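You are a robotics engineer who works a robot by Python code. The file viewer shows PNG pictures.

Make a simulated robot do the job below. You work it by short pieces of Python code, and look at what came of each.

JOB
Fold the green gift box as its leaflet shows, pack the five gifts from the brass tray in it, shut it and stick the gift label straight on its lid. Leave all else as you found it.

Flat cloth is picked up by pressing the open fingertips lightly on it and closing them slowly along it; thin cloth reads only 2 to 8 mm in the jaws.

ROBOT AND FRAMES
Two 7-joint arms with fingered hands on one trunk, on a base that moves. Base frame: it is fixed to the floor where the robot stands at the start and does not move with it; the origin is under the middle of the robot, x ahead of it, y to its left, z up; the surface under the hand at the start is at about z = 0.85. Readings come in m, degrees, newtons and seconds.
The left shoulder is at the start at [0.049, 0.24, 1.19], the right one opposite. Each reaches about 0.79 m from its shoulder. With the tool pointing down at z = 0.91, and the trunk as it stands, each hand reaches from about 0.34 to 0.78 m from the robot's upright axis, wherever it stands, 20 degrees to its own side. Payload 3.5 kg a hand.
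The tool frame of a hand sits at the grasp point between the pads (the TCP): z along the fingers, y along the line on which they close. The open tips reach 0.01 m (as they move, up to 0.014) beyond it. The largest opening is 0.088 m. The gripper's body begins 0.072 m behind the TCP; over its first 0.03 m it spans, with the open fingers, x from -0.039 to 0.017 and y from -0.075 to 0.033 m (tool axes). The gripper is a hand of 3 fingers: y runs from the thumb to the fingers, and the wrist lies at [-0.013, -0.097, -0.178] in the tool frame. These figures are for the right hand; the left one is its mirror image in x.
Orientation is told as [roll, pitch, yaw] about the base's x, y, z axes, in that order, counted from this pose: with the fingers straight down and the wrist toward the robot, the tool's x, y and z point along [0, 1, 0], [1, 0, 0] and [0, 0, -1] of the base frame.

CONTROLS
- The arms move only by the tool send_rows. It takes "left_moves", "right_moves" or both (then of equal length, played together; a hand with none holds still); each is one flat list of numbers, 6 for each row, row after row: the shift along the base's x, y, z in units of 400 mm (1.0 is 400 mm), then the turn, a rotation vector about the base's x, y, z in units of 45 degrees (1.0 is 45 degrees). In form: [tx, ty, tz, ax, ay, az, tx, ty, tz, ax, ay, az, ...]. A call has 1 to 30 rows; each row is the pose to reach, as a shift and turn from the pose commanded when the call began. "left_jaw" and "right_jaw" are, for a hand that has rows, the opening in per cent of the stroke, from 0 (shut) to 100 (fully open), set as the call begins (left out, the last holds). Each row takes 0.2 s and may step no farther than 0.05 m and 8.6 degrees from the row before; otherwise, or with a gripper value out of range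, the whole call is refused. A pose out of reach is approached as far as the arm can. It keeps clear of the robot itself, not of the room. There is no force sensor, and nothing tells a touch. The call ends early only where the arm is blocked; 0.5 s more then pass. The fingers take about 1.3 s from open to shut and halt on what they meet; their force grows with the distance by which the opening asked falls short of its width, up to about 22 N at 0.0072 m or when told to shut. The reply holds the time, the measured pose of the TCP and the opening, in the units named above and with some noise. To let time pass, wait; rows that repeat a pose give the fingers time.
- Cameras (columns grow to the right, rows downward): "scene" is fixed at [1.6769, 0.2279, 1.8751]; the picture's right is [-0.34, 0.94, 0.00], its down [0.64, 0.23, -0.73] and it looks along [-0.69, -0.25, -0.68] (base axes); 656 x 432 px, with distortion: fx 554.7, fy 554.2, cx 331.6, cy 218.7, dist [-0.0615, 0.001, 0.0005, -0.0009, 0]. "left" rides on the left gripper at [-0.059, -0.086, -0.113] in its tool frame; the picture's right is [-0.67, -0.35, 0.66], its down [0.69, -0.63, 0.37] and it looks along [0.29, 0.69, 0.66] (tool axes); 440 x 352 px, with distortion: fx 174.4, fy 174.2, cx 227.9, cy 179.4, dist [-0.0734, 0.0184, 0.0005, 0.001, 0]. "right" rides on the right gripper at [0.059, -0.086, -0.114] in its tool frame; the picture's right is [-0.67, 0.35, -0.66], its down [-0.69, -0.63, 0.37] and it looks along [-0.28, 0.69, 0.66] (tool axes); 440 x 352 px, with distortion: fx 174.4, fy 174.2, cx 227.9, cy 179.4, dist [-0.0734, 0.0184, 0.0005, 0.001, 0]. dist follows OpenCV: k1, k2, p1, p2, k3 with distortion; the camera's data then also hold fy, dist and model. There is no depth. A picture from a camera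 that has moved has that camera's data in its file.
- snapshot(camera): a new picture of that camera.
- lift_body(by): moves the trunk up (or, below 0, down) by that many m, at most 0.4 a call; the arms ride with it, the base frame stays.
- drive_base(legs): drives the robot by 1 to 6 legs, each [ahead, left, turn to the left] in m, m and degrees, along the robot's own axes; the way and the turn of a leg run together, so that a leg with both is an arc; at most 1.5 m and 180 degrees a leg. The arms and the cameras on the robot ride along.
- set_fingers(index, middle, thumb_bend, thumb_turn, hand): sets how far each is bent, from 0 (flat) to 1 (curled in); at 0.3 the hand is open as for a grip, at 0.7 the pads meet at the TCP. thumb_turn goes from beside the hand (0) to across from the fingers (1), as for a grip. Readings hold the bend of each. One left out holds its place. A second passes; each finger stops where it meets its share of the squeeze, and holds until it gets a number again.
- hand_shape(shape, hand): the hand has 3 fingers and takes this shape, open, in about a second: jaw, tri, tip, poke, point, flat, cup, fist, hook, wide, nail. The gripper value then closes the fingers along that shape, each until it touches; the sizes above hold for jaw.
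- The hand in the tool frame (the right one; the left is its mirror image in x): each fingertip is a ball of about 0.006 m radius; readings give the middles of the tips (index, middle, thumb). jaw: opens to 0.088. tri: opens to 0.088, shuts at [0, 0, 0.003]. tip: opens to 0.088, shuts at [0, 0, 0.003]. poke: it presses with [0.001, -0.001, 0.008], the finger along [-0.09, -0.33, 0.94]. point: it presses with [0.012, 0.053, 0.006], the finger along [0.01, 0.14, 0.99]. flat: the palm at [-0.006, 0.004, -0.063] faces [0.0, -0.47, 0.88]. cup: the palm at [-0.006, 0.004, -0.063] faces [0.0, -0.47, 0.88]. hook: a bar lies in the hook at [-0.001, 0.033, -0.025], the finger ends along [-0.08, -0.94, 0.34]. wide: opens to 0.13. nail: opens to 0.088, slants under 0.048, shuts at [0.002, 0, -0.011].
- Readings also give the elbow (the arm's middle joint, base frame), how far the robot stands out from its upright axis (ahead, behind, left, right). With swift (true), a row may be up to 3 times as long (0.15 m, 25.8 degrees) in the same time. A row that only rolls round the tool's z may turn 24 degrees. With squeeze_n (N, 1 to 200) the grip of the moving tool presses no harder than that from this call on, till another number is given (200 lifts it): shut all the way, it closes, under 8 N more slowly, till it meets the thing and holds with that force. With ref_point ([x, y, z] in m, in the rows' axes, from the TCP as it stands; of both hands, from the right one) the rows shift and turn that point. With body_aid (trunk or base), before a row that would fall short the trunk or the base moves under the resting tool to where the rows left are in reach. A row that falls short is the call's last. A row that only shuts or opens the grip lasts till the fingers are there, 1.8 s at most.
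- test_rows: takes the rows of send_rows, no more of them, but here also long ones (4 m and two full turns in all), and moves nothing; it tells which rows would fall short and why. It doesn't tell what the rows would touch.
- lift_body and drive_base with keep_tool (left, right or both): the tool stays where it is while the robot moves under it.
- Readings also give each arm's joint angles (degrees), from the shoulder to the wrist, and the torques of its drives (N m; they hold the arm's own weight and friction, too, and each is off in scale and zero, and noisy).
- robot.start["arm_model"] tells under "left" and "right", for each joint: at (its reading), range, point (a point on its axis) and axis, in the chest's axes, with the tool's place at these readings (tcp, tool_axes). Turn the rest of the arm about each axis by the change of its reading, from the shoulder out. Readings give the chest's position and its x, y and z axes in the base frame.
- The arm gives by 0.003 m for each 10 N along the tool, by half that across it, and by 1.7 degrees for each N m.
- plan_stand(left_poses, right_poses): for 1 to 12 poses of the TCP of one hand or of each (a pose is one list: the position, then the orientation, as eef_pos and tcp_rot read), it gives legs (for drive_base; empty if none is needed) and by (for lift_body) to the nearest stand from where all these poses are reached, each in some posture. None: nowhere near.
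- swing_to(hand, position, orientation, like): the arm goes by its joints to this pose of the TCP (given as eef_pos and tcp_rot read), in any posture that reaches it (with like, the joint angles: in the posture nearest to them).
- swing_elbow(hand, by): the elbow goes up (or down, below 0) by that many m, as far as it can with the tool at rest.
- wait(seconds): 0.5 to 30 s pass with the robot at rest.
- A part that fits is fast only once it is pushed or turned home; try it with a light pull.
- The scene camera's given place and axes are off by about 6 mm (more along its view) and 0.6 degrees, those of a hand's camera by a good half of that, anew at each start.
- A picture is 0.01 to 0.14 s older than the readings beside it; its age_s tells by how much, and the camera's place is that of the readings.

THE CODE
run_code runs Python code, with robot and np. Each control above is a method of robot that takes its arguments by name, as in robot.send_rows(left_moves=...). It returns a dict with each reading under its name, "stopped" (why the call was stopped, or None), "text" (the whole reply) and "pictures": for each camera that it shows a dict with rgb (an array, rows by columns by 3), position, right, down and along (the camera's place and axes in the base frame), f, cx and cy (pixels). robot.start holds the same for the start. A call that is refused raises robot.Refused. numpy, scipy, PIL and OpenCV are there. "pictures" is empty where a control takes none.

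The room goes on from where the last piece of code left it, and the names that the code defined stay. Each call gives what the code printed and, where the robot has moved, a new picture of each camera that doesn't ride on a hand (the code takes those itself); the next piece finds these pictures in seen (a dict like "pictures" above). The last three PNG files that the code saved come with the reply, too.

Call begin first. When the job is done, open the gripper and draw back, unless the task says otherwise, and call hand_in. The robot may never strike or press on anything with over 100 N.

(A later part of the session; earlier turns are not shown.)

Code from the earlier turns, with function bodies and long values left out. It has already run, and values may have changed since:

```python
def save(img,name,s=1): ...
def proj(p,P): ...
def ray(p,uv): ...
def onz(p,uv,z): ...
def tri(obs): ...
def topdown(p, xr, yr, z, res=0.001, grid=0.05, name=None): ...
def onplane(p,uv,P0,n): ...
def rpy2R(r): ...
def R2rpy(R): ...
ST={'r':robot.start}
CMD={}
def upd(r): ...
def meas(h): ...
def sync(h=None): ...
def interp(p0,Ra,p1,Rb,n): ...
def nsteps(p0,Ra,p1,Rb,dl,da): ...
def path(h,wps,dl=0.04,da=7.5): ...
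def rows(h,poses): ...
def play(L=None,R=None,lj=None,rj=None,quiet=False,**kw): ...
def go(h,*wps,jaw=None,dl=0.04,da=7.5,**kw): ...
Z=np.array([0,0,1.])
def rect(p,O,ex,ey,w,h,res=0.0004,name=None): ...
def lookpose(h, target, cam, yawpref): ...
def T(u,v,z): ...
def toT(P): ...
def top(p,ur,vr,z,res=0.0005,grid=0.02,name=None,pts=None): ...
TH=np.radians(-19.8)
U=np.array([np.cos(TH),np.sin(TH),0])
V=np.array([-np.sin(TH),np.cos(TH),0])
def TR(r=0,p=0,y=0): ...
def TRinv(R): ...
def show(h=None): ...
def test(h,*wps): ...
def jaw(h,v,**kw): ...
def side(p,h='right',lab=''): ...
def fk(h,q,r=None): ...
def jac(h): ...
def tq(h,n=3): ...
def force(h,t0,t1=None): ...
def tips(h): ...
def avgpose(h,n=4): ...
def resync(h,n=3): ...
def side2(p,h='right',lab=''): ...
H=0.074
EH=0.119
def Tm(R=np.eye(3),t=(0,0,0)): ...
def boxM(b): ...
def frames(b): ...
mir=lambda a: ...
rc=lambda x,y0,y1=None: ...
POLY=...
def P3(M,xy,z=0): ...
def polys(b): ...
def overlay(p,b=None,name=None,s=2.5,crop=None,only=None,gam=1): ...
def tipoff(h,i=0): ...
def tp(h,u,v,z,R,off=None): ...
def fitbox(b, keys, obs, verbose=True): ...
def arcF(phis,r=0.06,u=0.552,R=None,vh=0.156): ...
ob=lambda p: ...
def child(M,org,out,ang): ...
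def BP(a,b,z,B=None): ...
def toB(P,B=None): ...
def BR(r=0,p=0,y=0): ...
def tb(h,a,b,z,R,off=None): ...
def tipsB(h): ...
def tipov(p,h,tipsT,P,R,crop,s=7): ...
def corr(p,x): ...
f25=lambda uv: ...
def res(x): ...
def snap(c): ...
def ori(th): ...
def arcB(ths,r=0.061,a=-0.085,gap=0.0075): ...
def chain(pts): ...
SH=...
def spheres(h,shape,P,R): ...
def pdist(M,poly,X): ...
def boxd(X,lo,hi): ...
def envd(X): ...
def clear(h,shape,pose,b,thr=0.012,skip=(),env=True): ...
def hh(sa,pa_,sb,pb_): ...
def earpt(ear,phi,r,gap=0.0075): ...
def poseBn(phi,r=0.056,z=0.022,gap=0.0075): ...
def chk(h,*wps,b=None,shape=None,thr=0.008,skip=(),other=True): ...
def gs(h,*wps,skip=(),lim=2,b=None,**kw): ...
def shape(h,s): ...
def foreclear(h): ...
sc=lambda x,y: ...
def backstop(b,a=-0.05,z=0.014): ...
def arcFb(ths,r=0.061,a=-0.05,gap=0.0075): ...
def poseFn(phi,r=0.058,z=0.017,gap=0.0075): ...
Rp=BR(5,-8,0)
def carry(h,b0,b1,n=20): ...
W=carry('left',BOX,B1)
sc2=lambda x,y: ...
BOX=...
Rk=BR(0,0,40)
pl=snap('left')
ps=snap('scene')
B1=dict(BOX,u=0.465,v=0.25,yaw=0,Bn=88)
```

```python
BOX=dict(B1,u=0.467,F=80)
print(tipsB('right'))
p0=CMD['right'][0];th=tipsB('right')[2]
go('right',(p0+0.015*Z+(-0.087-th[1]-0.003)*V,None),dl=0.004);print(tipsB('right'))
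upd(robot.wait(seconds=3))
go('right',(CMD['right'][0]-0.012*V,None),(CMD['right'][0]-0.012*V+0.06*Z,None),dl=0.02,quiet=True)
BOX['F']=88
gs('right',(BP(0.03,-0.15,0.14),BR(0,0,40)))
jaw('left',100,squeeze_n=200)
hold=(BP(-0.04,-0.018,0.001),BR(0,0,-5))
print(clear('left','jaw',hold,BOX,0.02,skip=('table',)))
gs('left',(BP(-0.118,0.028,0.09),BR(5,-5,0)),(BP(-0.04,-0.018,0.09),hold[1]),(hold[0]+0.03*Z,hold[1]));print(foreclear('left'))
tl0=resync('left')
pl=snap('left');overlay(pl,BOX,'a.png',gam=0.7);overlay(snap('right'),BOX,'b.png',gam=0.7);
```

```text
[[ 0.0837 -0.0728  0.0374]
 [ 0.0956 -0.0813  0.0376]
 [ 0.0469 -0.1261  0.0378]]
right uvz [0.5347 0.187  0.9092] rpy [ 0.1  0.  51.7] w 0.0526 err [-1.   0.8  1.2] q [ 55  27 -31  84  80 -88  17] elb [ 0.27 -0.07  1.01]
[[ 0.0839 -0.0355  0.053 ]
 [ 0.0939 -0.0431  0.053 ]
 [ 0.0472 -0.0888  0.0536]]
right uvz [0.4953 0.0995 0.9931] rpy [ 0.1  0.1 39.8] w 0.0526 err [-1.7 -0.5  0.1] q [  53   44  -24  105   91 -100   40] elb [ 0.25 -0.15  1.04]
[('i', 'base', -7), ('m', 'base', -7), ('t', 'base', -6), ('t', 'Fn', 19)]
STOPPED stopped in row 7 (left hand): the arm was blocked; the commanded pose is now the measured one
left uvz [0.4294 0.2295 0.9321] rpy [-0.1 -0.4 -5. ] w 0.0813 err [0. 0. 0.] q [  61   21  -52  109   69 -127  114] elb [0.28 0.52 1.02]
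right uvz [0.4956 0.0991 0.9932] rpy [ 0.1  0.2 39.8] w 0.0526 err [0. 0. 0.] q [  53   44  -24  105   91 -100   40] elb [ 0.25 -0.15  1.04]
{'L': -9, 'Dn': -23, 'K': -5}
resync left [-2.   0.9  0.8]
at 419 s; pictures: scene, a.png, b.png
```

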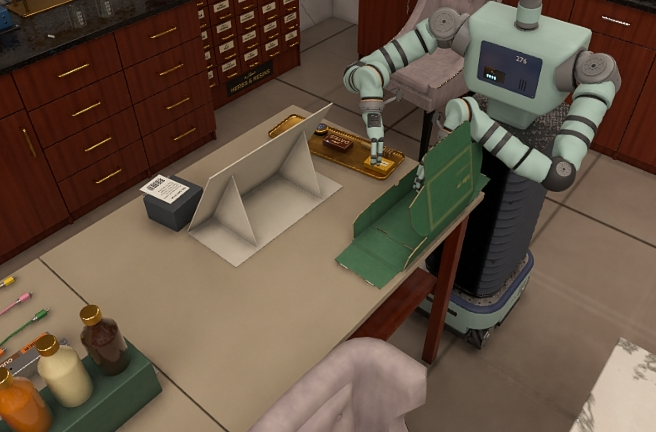

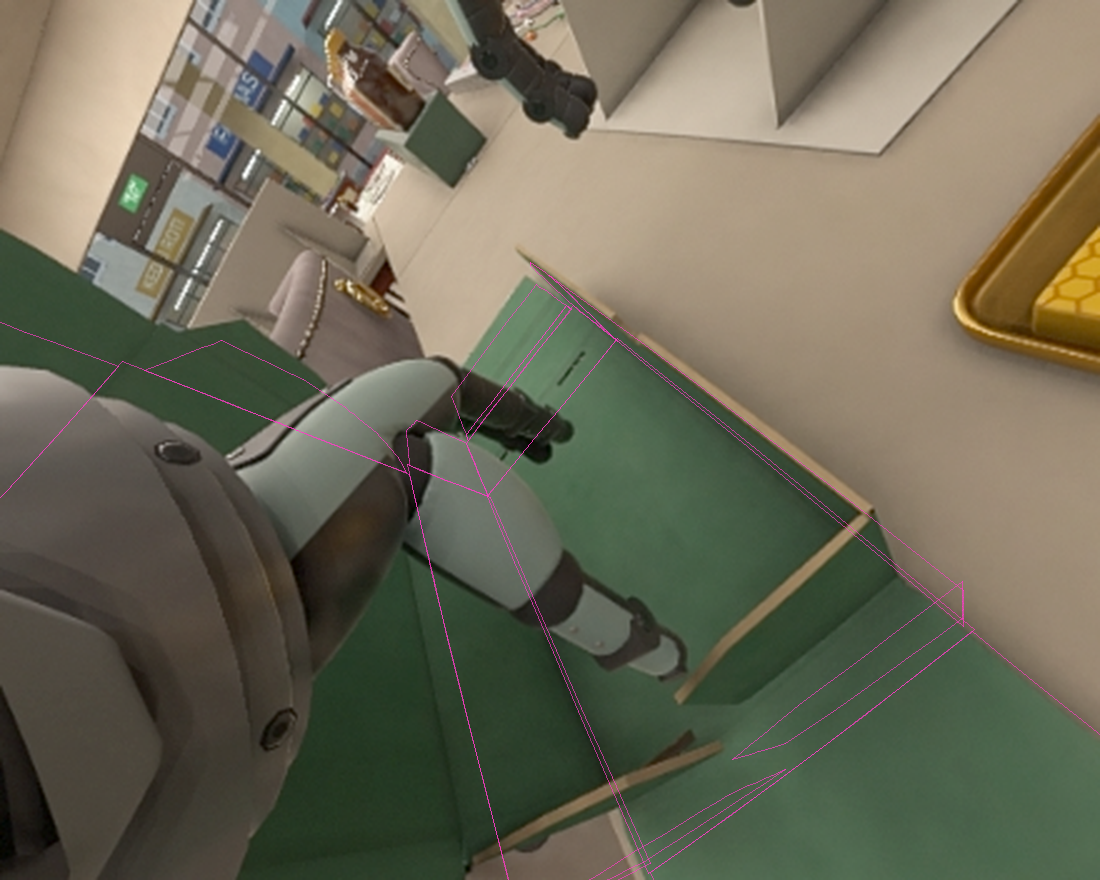

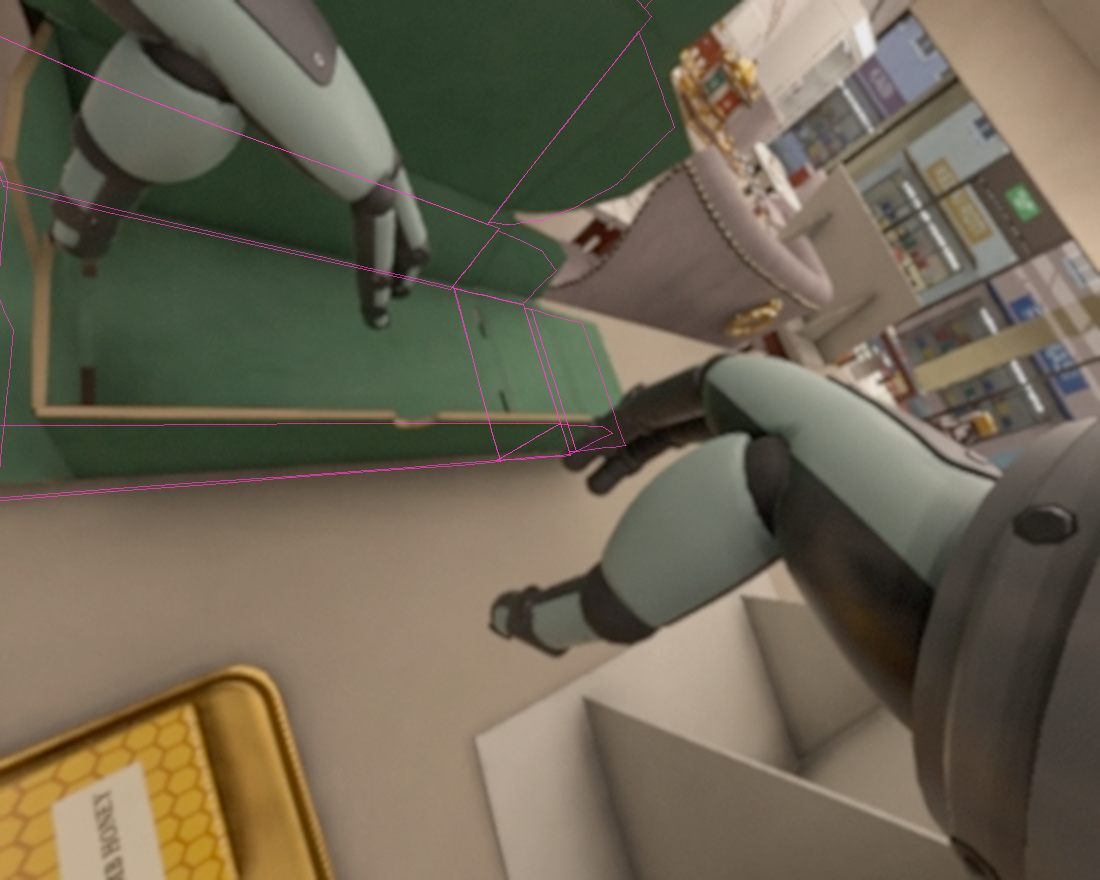

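```python
p0=CMD['left'][0]
go('left',(p0+0.02*Z-0.01*U,None),(T(0.32,0.24,0.98),TR(0,0,0)),dl=0.015)
go('right',(T(0.36,0.04,1.0),TR(0,0,10)))
def stand():
    x,y,hd=ST['r']['robot x, y, heading'];q=toT([x,y,0]);return q[0],q[1],hd-np.degrees(TH)
def drive(u,v,psi,turn_first=False,**kw):
    u0,v0,p0=stand();a=np.radians(psi if turn_first else p0);d=np.array([u-u0,v-v0])
    mv=[float(d@[np.cos(a),np.sin(a)]),float(d@[-np.sin(a),np.cos(a)]),0];tn=[0,0,float(psi-p0)]
    legs=[l for l in ([tn,mv] if turn_first else [mv,tn]) if abs(l[0])+abs(l[1])>0.003 or abs(l[2])>0.3]
    r=upd(robot.drive_base(legs=legs,**kw));print('drive',r['stopped'],np.round(stand(),3));upd(robot.wait(seconds=0.5));sync();show()
print(stand())
ps=snap('scene');pl=snap('left');overlay(ps,dict(BOX,u=0.497),'c.png',s=4,crop=(260,70,560,340));overlay(pl,dict(BOX,u=0.497),'a.png',gam=0.7);
```

```text
left uvz [0.3234 0.241  0.9798] rpy [-0.  -0.2  0.1] w 0.0813 err [ 3.4  1.  -0.2] q [  89   30  -75  130  102 -135  164] elb [0.33 0.52 1.16]
right uvz [0.3604 0.0411 1.0006] rpy [-0.1 -0.1  9.9] w 0.0526 err [0.4 1.1 0.6] q [  41   66  -24  143   90 -113   96] elb [ 0.17 -0.24  1.08]
(np.float64(-0.03537848295570073), np.float64(0.24882639117214475), np.float64(-0.09999999999999787))
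at 426 s; pictures: scene, c.png, a.png
```

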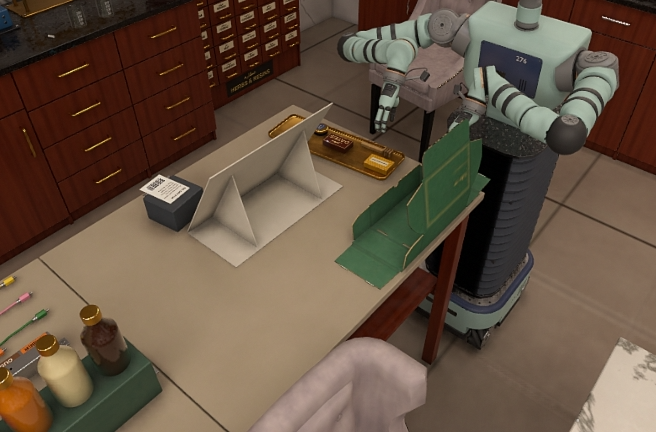

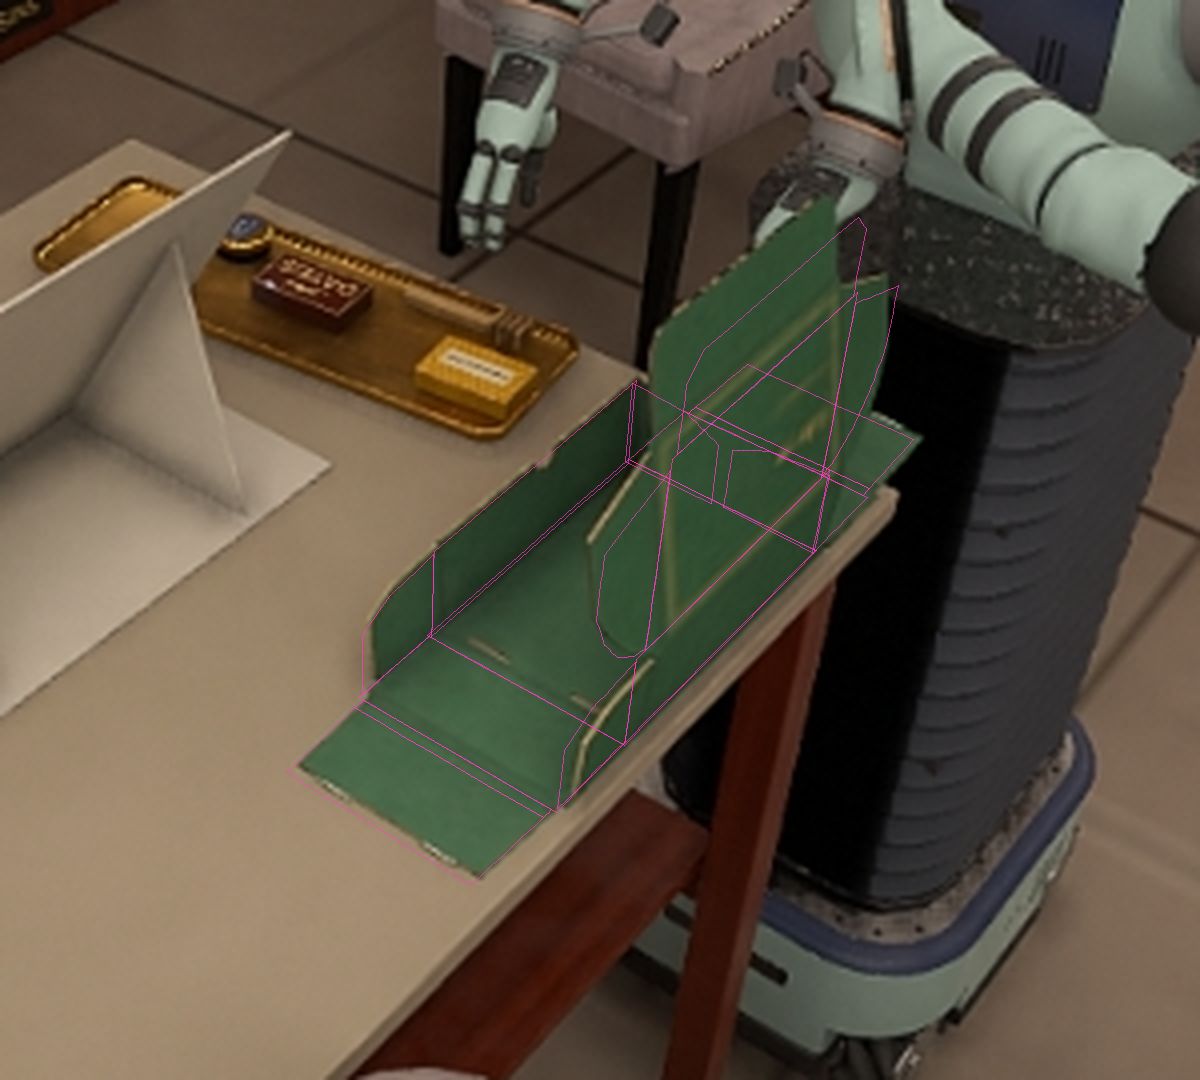

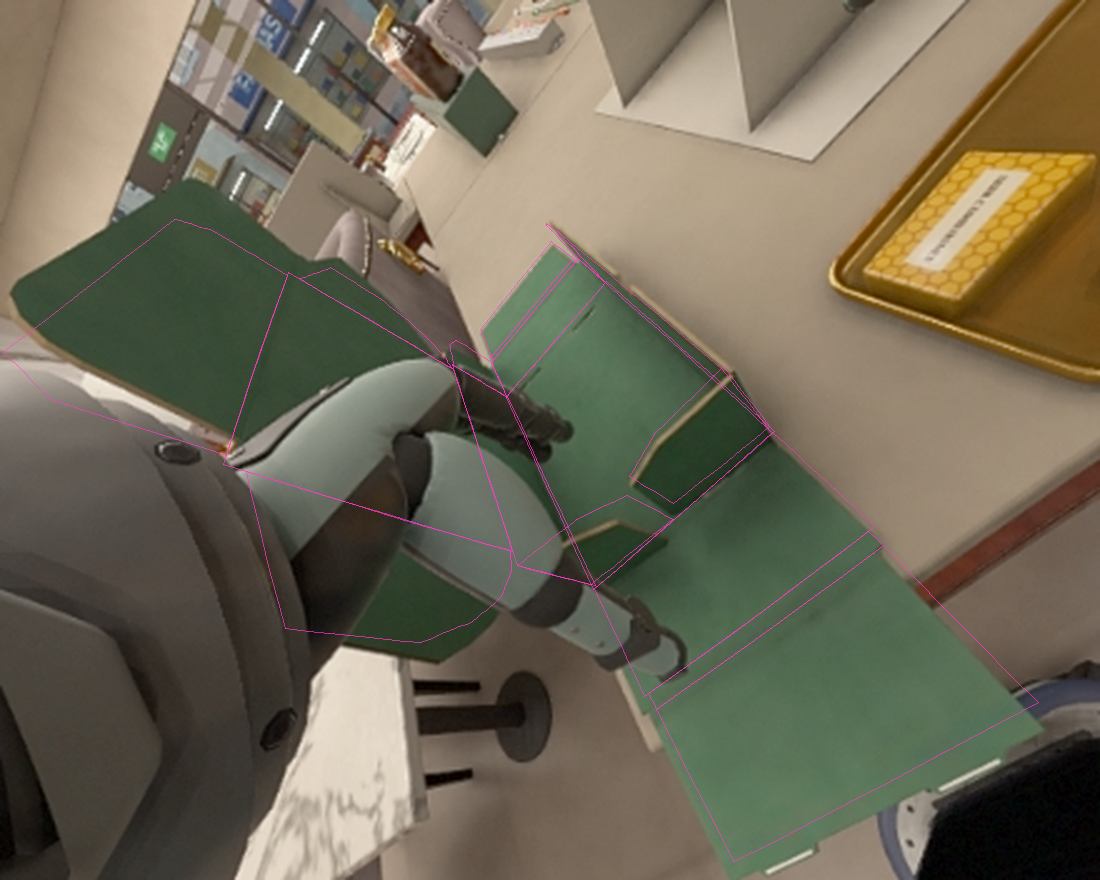

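```python
drive(-0.17,0.249,0)
drive(-0.17,0.11,30)
go('left',(T(0.22,0.30,1.0),TR(0,-10,10)));go('right',(T(0.30,0.05,1.02),TR(0,0,35)))
pl=snap('left');pr=snap('right');ps=snap('scene')
B1=dict(BOX,u=0.489,L=12,B=88)
overlay(pl,B1,'a.png',gam=0.7);overlay(pr,B1,'b.png',gam=0.7);overlay(ps,B1,'c.png',s=4,crop=(260,70,560,340));
```

```text
drive None [-0.17   0.248 -0.2  ]
left uvz [0.1873 0.2392 0.9799] rpy [ 0.1  0.2 -0.1] w 0.0813 err [0. 0. 0.] q [  89   30  -74  130  102 -135  163] elb [0.19 0.52 1.16]
right uvz [0.2243 0.04   1.001 ] rpy [-0.1 -0.1  9.9] w 0.0526 err [0. 0. 0.] q [  41   66  -24  143   91 -113   96] elb [ 0.03 -0.24  1.09]
drive None [-0.173  0.11  29.8  ]
left uvz [0.1443 0.2848 0.9793] rpy [ 0.1  0.2 29.8] w 0.0813 err [0. 0. 0.] q [  89   30  -74  130  102 -135  163] elb [0.01 0.53 1.16]
right uvz [0.276  0.1298 1.0004] rpy [ 0.  -0.3 40.1] w 0.0526 err [0. 0. 0.] q [  41   66  -24  143   91 -113   96] elb [ 0.25 -0.21  1.08]
left uvz [0.2176 0.2993 1.0008] rpy [ -0.1 -10.2   9.9] w 0.0813 err [-2.4 -0.7  0.8] q [  75   31  -61  124   71 -116  114] elb [-0.02  0.55  1.1 ]
right uvz [0.3003 0.05   1.0203] rpy [-0.4  0.2 34.8] w 0.0526 err [ 0.3 -0.   0.3] q [  19   80    2  143   96 -101   84] elb [ 0.2  -0.29  1.12]
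at 439 s; pictures: scene, a.png, b.png, c.png
```

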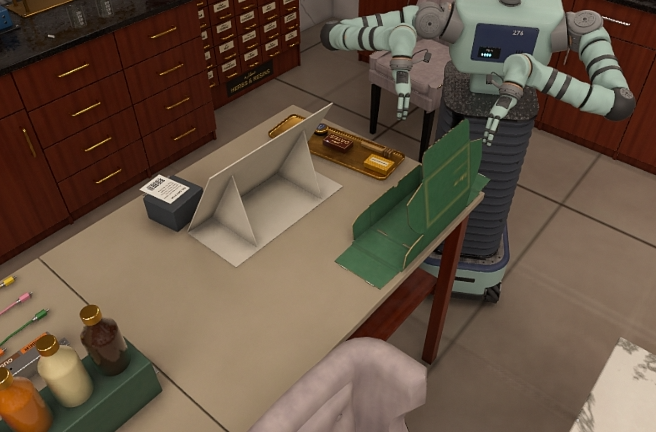

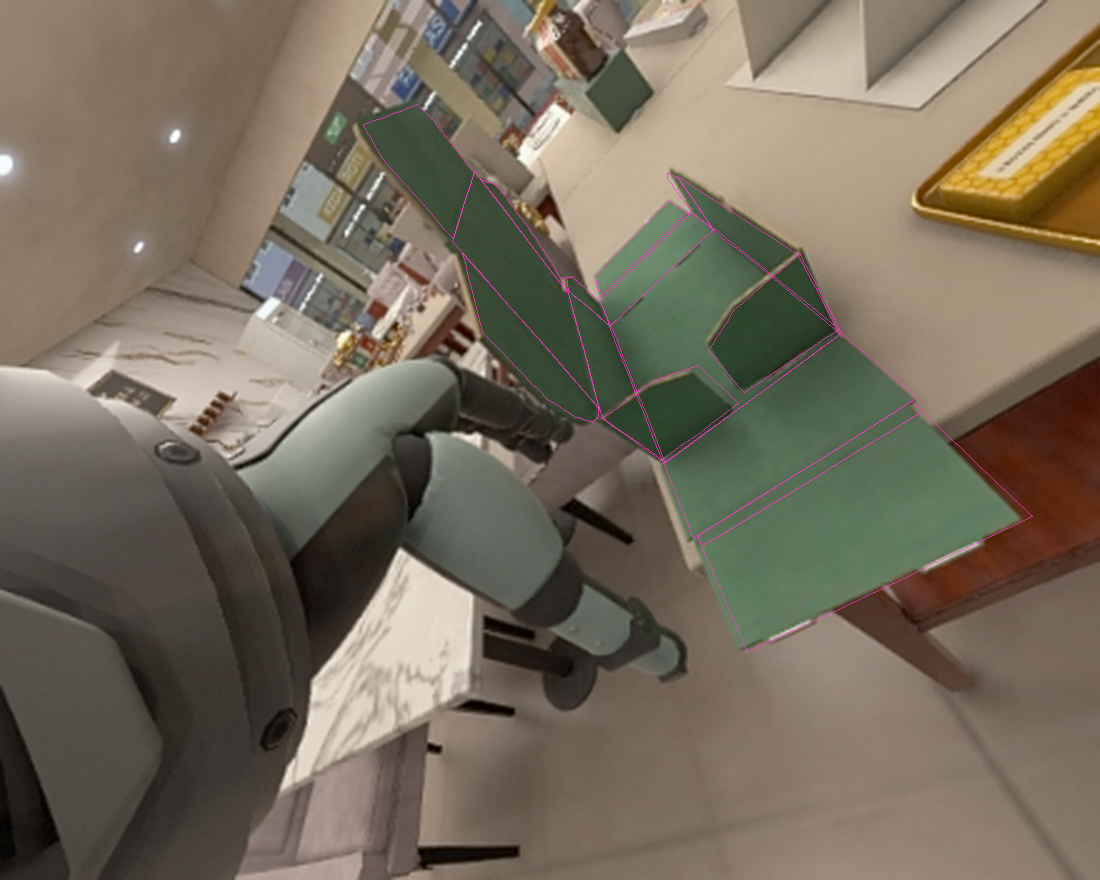

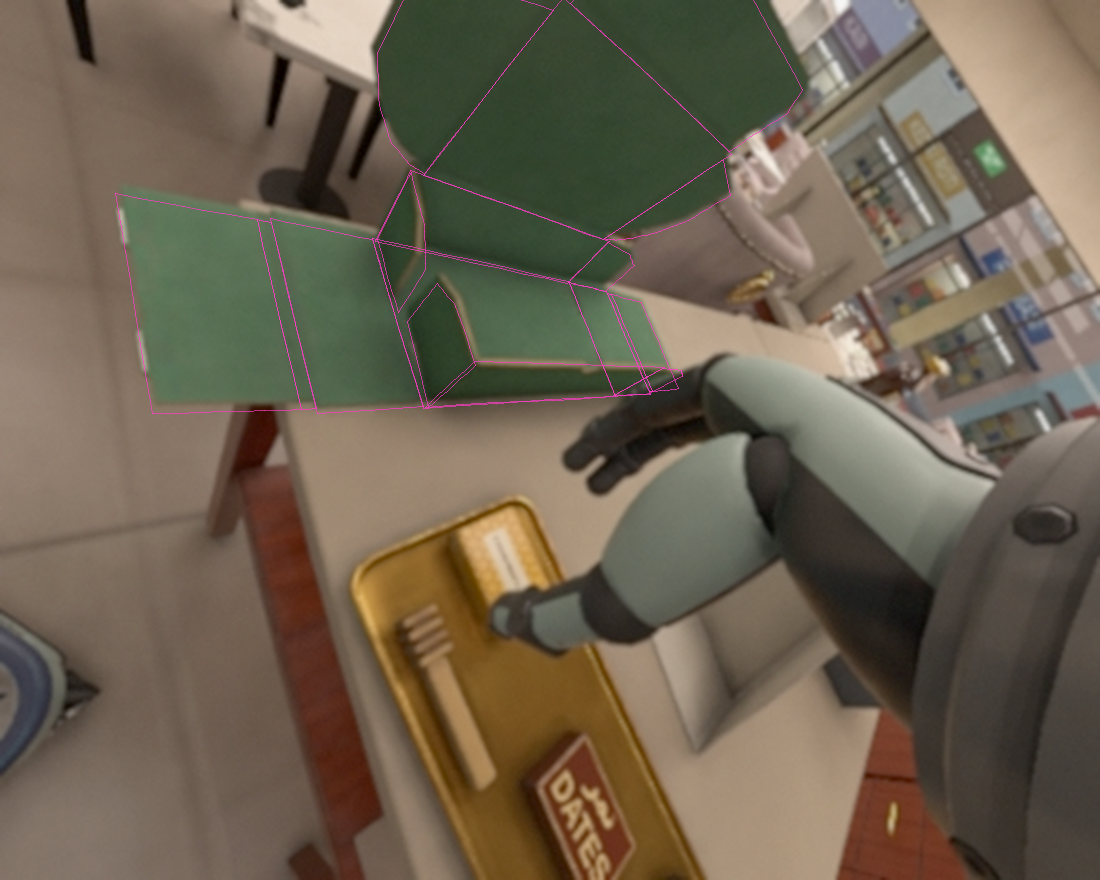

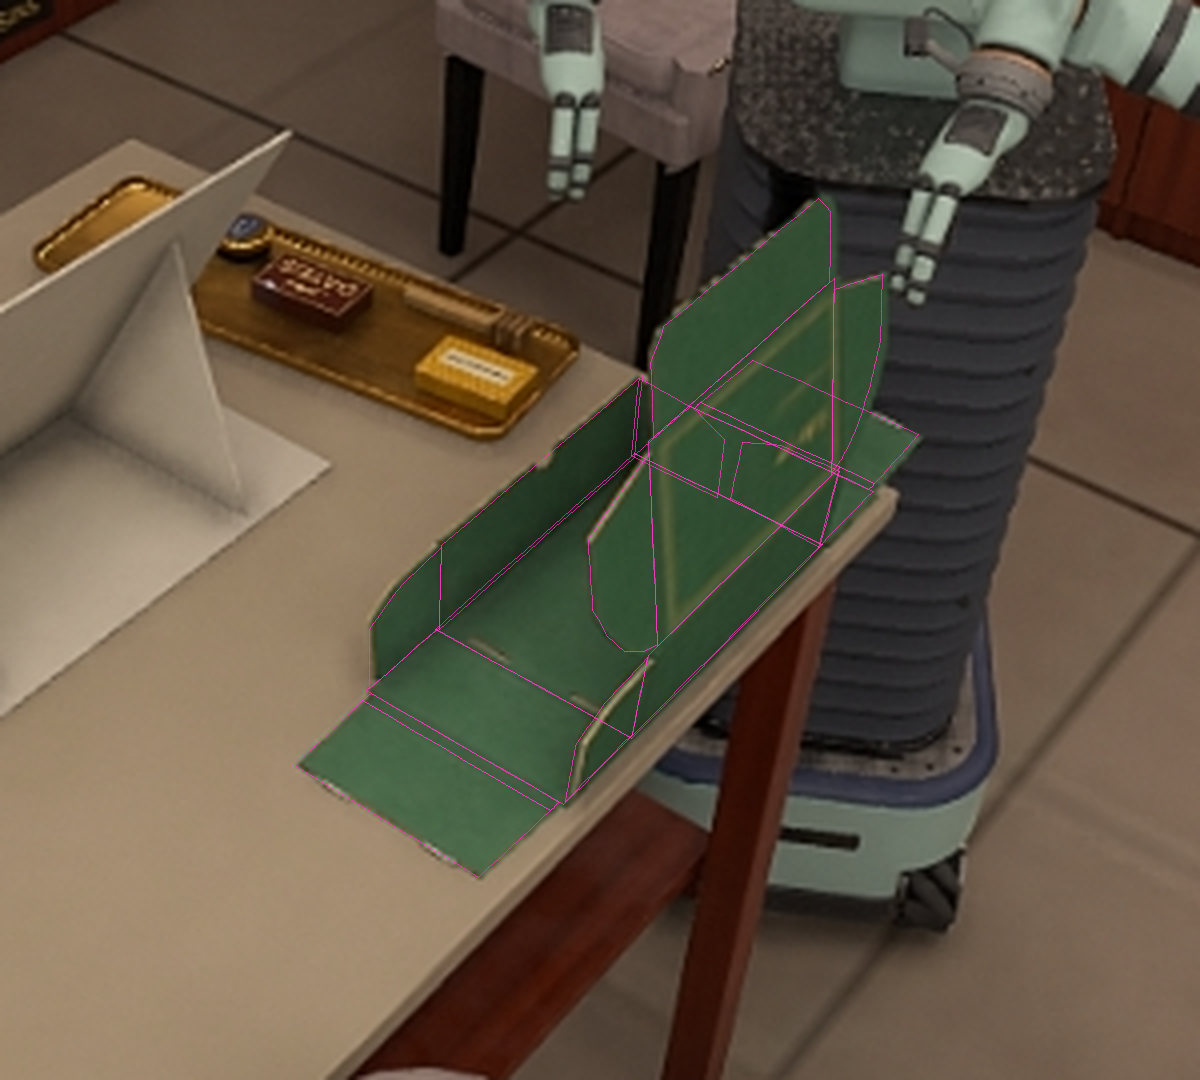

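```python
BOX=dict(B1,v=0.252,yaw=-0.3)
go('right',(T(0.36,0.06,1.02),TR(0,0,35)),quiet=True);go('left',(T(0.27,0.24,1.0),TR(0,0,15)),quiet=True)
drive(-0.12,0.11,30)
hold=(BP(-0.035,-0.022,0.0),BR(0,0,15))
print(clear('left','jaw',hold,BOX,0.025,skip=('table',)),foreclear('left'))
shape('left','jaw')
gs('left',(BP(-0.10,-0.03,0.10),hold[1]));print(foreclear('left'))
gs('left',(hold[0]+0.10*Z,hold[1]));print(foreclear('left'))
```

```text
drive None [-0.118  0.112 29.6  ]
left uvz [0.322  0.2387 0.9992] rpy [ 0.  -0.2 14.9] w 0.0813 err [0. 0. 0.] q [  84   16  -62  101   82 -118  117] elb [0.09 0.47 1.12]
right uvz [0.4108 0.0614 1.0204] rpy [-0.3  0.2 34.7] w 0.0526 err [0. 0. 0.] q [  27   74   -5  131   94 -101   75] elb [ 0.27 -0.27  1.1 ]
[('wrist', 'Fn', 24), ('cam', 'F', 25), ('i', 'base', -7), ('m', 'base', -6), ('t', 'base', -7)] {}
left uvz [0.3887 0.2214 0.953 ] rpy [ 0.2  0.  14.9] w 0.0813 err [-0.2 -1.1  0. ] q [  83    6  -63   79   68 -102  101] elb [0.1  0.43 1.1 ]
{}
left uvz [0.4521 0.2294 0.9512] rpy [ 0.2  0.1 14.9] w 0.0813 err [-1.8 -0.8 -1.8] q [ 89  -1 -63  54  66 -86  84] elb [0.12 0.38 1.12]
{'Dn': 50, 'K': 36}
at 449 s; pictures: scene
```

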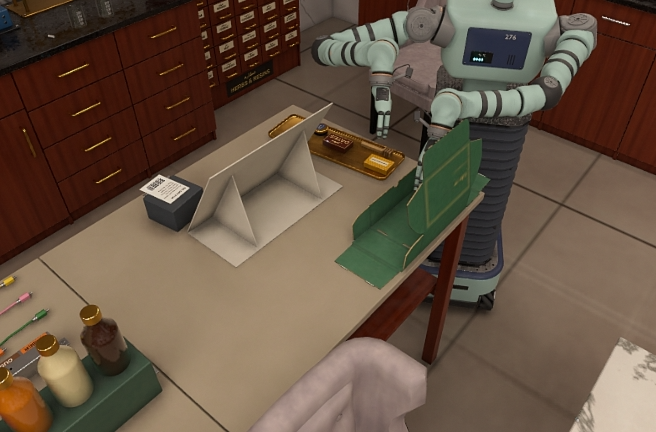

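```python
def mkjaw(pc):
    w=(0.006+0.044*pc/100)/0.05;n='jaw%d'%pc
    SH[n]={k:[tuple(np.array(a)*w+np.array(b)*(1-w)) for a,b in zip(SH['jaw'][k],SH['shut'][k])] for k in 'imt'}
    return n
def touch(h,shape,pose,b,panel,d,parts='im',rng=0.03):
    # shift pose along unit vector d (from outside) until the given fingers just touch the panel
    f=frames(b)[panel];P,R=pose
    def dist(s):
        S=spheres(h,shape,P+s*d,R);return min((pdist(f,POLY[panel],S[k][0])-S[k][1]).min() for k in parts)
    s=-rng
    for i in range(60):
        g=dist(s)
        if g<2e-4 or s>rng:break
        s+=g
    return (P+s*d,R)
J70=mkjaw(70)
def poseFar(ear_,phi,r,z,R,extra=0):
    a,b=earpt(ear_,phi,r);ps=tb('right',a,b,z,R,np.array(SH[J70]['i'][-1][:3])*0.001)
    bb=dict(BOX);bb[ear_]=phi;n=frames(bb)[ear_][:3,2];n=n*[1,1,0];n/=np.linalg.norm(n)
    P,R=touch('right',J70,ps,bb,ear_,n);return (P+extra*n,R)
def poseBf(phi,extra=0): return poseFar('Bf',phi,np.interp(phi,[0,40],[0.064,0.058]),0.04,BR(0,np.interp(phi,[0,50],[-12,0]),np.interp(phi,[0,60,130],[60,45,45])),extra)
def poseFf(phi,extra=0): return poseFar('Ff',phi,0.06,0.04,BR(0,0,np.interp(phi,[0,90,130],[25,55,55])),extra)
for nm,fn in (('Bf',poseBf),('Ff',poseFf)):
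  for phi in [0,25,50,75,100,130]:
    ps=fn(phi);bb=dict(BOX,Bf=90);bb[nm]=phi
    w=toT(ps[0]+ps[1]@np.array([-0.013,-0.097,-0.178]))
    print(nm,phi,toB(ps[0]).round(3),w.round(2),clear('right',J70,ps,bb,0.012),hh('jaw',hold,J70,ps))
r=robot.plan_stand(left_poses=[list(hold[0])+list(R2rpy(hold[1]))],right_poses=[list(p[0])+list(R2rpy(p[1])) for p in [poseBf(0,-0.01),poseBf(50),poseFf(0,-0.01),poseFf(60)]]);print(r['text'])
```

```text
Bf 0 [0.169 0.06  0.035] [0.6  0.19 1.04] [('palm', 'Df', 1), ('i', 'Bf', 0), ('i', 'Df', 5), ('m', 'Bf', 1)] (np.float64(0.067), 'palm', 'cam')
Bf 25 [0.162 0.033 0.038] [0.59 0.18 1.06] [('i', 'Bf', 0), ('m', 'Bf', 3)] (np.float64(0.073), 'palm', 'cam')
Bf 50 [0.144 0.011 0.042] [0.58 0.18 1.07] [('i', 'Bf', 0), ('m', 'Bf', 6)] (np.float64(0.075), 'palm', 'cam')
Bf 75 [ 0.122 -0.004  0.042] [0.55 0.17 1.07] [('i', 'Bf', 0), ('m', 'Bf', 10)] (np.float64(0.056), 'wrist', 'cam')
Bf 100 [ 0.095 -0.009  0.042] [0.52 0.16 1.07] [('i', 'Bf', 0)] (np.float64(0.032), 'wrist', 'cam')
Bf 130 [0.065 0.001 0.042] [0.49 0.17 1.07] [('i', 'Bf', 0)] (np.float64(0.005), 'wrist', 'cam')
Ff 0 [ 0.148 -0.108  0.042] [0.55 0.09 1.07] [('i', 'Ff', 0), ('m', 'Ff', 11)] (np.float64(0.094), 'wrist', 'cam')
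Ff 25 [ 0.15  -0.086  0.042] [0.56 0.1  1.07] [('i', 'Ff', 0)] (np.float64(0.092), 'palm', 'cam')
Ff 50 [ 0.141 -0.067  0.042] [0.57 0.11 1.07] [('i', 'Ff', 0), ('t', 'F', -3), ('t', 'Ff', -1)] (np.float64(0.084), 'wrist', 'cam')
Ff 75 [ 0.124 -0.054  0.042] [0.56 0.12 1.07] [('i', 'Ff', 0), ('t', 'F', -10), ('t', 'Ff', 7)] (np.float64(0.074), 'wrist', 'cam')
Ff 100 [ 0.101 -0.05   0.042] [0.54 0.11 1.07] [('i', 'Ff', 0), ('t', 'F', -8)] (np.float64(0.06), 'wrist', 'cam')
Ff 130 [ 0.07  -0.06   0.042] [0.51 0.11 1.07] [('i', 'Ff', 0), ('m', 'Ff', 6), ('t', 'F', -4)] (np.float64(0.043), 'wrist', 'cam')
legs: [[0.075, 0.0, 0.0]]
by: -0.2
at 452 s; pictures: scene
```

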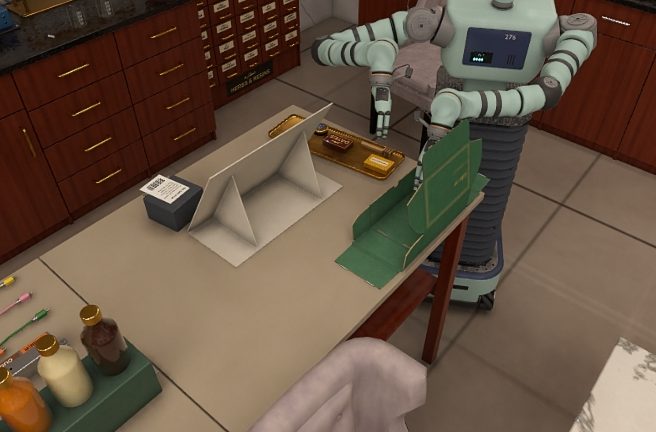

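```python
def poseFar(ear_,phi,r,z,R,extra=0,sh=J70):
    a,b=earpt(ear_,phi,r);ps=tb('right',a,b,z,R,np.array(SH[sh]['i'][-1][:3])*0.001)
    bb=dict(BOX);bb[ear_]=phi;n=frames(bb)[ear_][:3,2];n=n*[1,1,0];n/=np.linalg.norm(n)
    P,R=touch('right',sh,ps,bb,ear_,n);return (P+extra*n,R)
def poseBf(phi,extra=0): return poseFar('Bf',phi,np.interp(phi,[0,40],[0.066,0.06]),0.04,BR(0,np.interp(phi,[0,50],[-16,0]),np.interp(phi,[0,60,125],[60,50,72])),extra)
def poseFf(phi,extra=0): return poseFar('Ff',phi,0.06,0.04,BR(0,0,np.interp(phi,[0,75,125],[20,55,60])),extra,'jaw')
for nm,fn,sh in (('Bf',poseBf,J70),('Ff',poseFf,'jaw')):
  for phi in [0,25,50,75,100,125]:
    ps=fn(phi);bb=dict(BOX,Bf=90);bb[nm]=phi
    w=toT(ps[0]+ps[1]@np.array([-0.013,-0.097,-0.178]))
    print(nm,phi,toB(ps[0]).round(3),w.round(2),clear('right',sh,ps,bb,0.012),hh('jaw',hold,sh,ps))
go('right',(T(0.45,0.09,1.02),TR(0,0,40)),quiet=True)
r=upd(robot.drive_base(legs=[[0.09,-0.02,0]],keep_tool='both'));print(r['stopped'],stand())
r=upd(robot.lift_body(by=-0.08,keep_tool='both'));print(r['stopped'],r['chest position'],r['chest axes'][0]);show();print(foreclear('left'),foreclear('right'))
sync()
test('right',(poseBf(0,-0.01)[0]+0.03*U,poseBf(0)[1]),poseBf(0),poseBf(60),poseBf(90));
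```

```text
Bf 0 [0.172 0.062 0.032] [0.6  0.18 1.03] [('palm', 'Df', 4), ('i', 'Bf', 0), ('i', 'Df', 7), ('m', 'Bf', 2)] (np.float64(0.058), 'palm', 'cam')
Bf 25 [0.165 0.033 0.037] [0.6  0.18 1.05] [('i', 'Bf', 0), ('m', 'Bf', 5)] (np.float64(0.071), 'palm', 'cam')
Bf 50 [0.147 0.008 0.042] [0.59 0.18 1.07] [('i', 'Bf', 0), ('m', 'Bf', 6)] (np.float64(0.077), 'palm', 'cam')
Bf 75 [ 0.127 -0.009  0.042] [0.57 0.16 1.07] [('i', 'Bf', 0), ('m', 'Bf', 12)] (np.float64(0.068), 'wrist', 'cam')
Bf 100 [ 0.105 -0.016  0.042] [0.56 0.14 1.07] [('i', 'Bf', 0)] (np.float64(0.061), 'wrist', 'cam')
Bf 125 [ 0.084 -0.01   0.042] [0.55 0.15 1.07] [('i', 'Bf', 0)] (np.float64(0.055), 'wrist', 'cam')
Ff 0 [ 0.135 -0.109  0.042] [0.54 0.1  1.07] [('i', 'Ff', 0), ('m', 'Ff', 12)] (np.float64(0.08), 'wrist', 'cam')
Ff 25 [ 0.138 -0.092  0.042] [0.55 0.1  1.07] [('i', 'Ff', 0)] (np.float64(0.083), 'wrist', 'cam')
Ff 50 [ 0.134 -0.077  0.042] [0.56 0.1  1.07] [('i', 'Ff', 0), ('t', 'F', 11)] (np.float64(0.084), 'wrist', 'cam')
Ff 75 [ 0.121 -0.066  0.042] [0.56 0.1  1.07] [('i', 'Ff', 0), ('t', 'F', 7)] (np.float64(0.086), 'wrist', 'cam')
Ff 100 [ 0.099 -0.061  0.042] [0.55 0.1  1.07] [('i', 'Ff', 0), ('t', 'F', 3)] (np.float64(0.069), 'wrist', 'cam')
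Ff 125 [ 0.075 -0.067  0.042] [0.53 0.09 1.07] [('i', 'Ff', 0), ('t', 'F', 9)] (np.float64(0.053), 'cam', 'cam')
None (np.float64(-0.02852661986816277), np.float64(0.13650714984533718), np.float64(29.700000000000003))
None [0.0548, 0.1475, 1.0876] [0.9612, 0.1701, -0.2169]
left uvz [0.4518 0.2306 0.9521] rpy [ 0.  -0.3 15. ] w 0.0813 err [-2.1  0.4 -0.9] q [  97    9  -59   92   86 -122  119] elb [0.23 0.46 1.06]
right uvz [0.4509 0.0897 1.0192] rpy [-0.  -0.1 40.1] w 0.0526 err [ 0.9 -0.3 -0.8] q [  27   91   17  140  117 -101   80] elb [ 0.36 -0.25  1.1 ]
{'L': 26, 'Dn': 9, 'K': 17} {}
every row is in reach
at 460 s; pictures: scene
```

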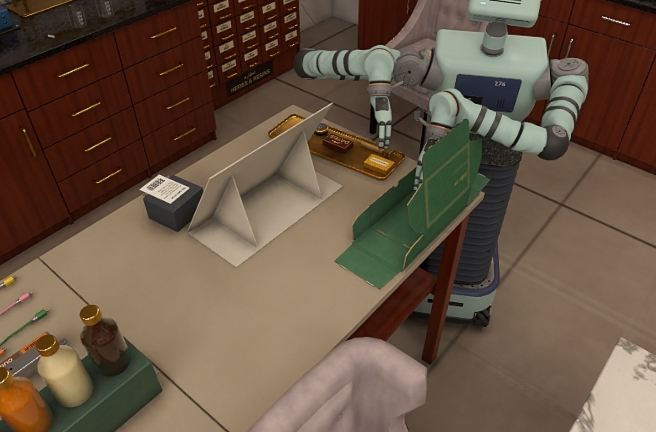

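```python
r=upd(robot.swing_elbow(hand='left',by=-0.08));print(r['stopped']);r=upd(robot.swing_elbow(hand='right',by=-0.12));print(r['stopped'])
show();print(foreclear('left'),foreclear('right'))
def gf(h,*wps,step=0.03,flim=4,**kw):
    # move in pieces, watching the forearm
    P=path(h,wps,step,12)
    for ps in P:
        if not go(h,ps,quiet=True,**kw):return False
        fc=foreclear(h)
        if fc and min(fc.values())<flim:
            show(h);raise Exception('forearm near %s'%fc)
    show(h);print('fore',foreclear(h));return True
gf('left',(hold[0]+0.03*Z,hold[1]),step=0.02)
```

```text
None
None
left uvz [0.4521 0.2308 0.9527] rpy [ 0.  -0.2 14.9] w 0.0813 err [0.2 0.2 0.6] q [  82   -4  -41   91   76 -143  114] elb [0.22 0.42 0.98]
right uvz [0.4503 0.0901 1.0197] rpy [-0.  -0.2 40.1] w 0.0526 err [-0.5  0.3  0.5] q [  42   62   17  141  140 -152  107] elb [ 0.41 -0.17  0.98]
{'L': 25, 'Dn': -20, 'K': 25} {'tray': 48}
left uvz [0.4529 0.2295 0.9355] rpy [ 0.  -0.3 15.1] w 0.0813 err [ 0.6 -1.   0.7] q [  82   -2  -45   91   74 -137  113] elb [0.21 0.43 0.98]
Traceback (most recent call last):
  File "code68", line 13, in <module>
    gf('left',(hold[0]+0.03*Z,hold[1]),step=0.02)
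    ~~^^^^^^^^^^^^^^^^^^^^^^^^^^^^^^^^^^^^^^^^^^^
  File "code68", line 11, in gf
    show(h);raise Exception('forearm near %s'%fc)
            ^^^^^^^^^^^^^^^^^^^^^^^^^^^^^^^^^^^^^
Exception: forearm near {'L': 24, 'Dn': -25, 'K': 26}
at 466 s; pictures: scene
```

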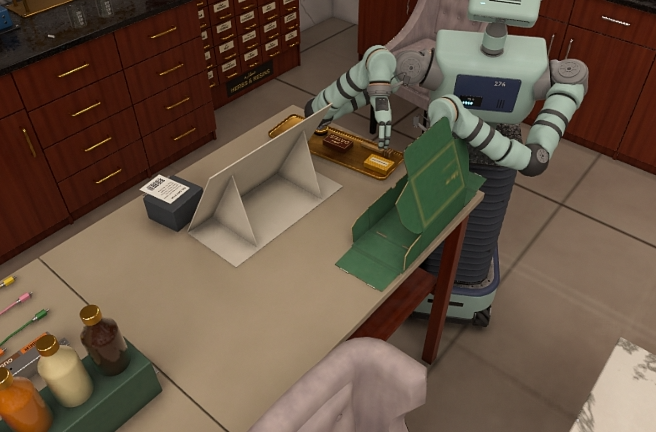

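```python
r=upd(robot.swing_elbow(hand='left',by=0.06))
go('left',(T(0.43,0.20,0.965),TR(0,0,20)),(T(0.34,0.20,0.98),TR(0,0,25)),dl=0.02)
r=upd(robot.lift_body(by=0.07,keep_tool='both'));print(r['stopped'],r['chest position']);show()
pl=snap('left');pr=snap('right');ps=snap('scene')
B1=dict(BOX,L=25,B=90)
overlay(pl,B1,'a.png',gam=0.7);overlay(pr,B1,'b.png',gam=0.7);overlay(ps,B1,'c.png',s=4,crop=(260,70,560,340));
```

```text
left uvz [0.341  0.2015 0.981 ] rpy [ 0.2 -0.1 25. ] w 0.0813 err [1.  1.5 1. ] q [ 119   15  -73  111  114 -125  158] elb [0.22 0.46 1.18]
None [0.0272, 0.1415, 1.1629]
left uvz [0.3411 0.2    0.9802] rpy [ 0.3  0.  24.9] w 0.0813 err [ 1.1 -0.   0.2] q [ 103   11  -79  108   99 -120  154] elb [0.2  0.45 1.19]
right uvz [0.4498 0.09   1.0169] rpy [ 0.   0.1 40. ] w 0.0526 err [-1.1  0.3 -2.3] q [  28   39   14  140  124 -164   99] elb [ 0.34 -0.13  0.95]
at 474 s; pictures: scene, a.png, b.png, c.png
```

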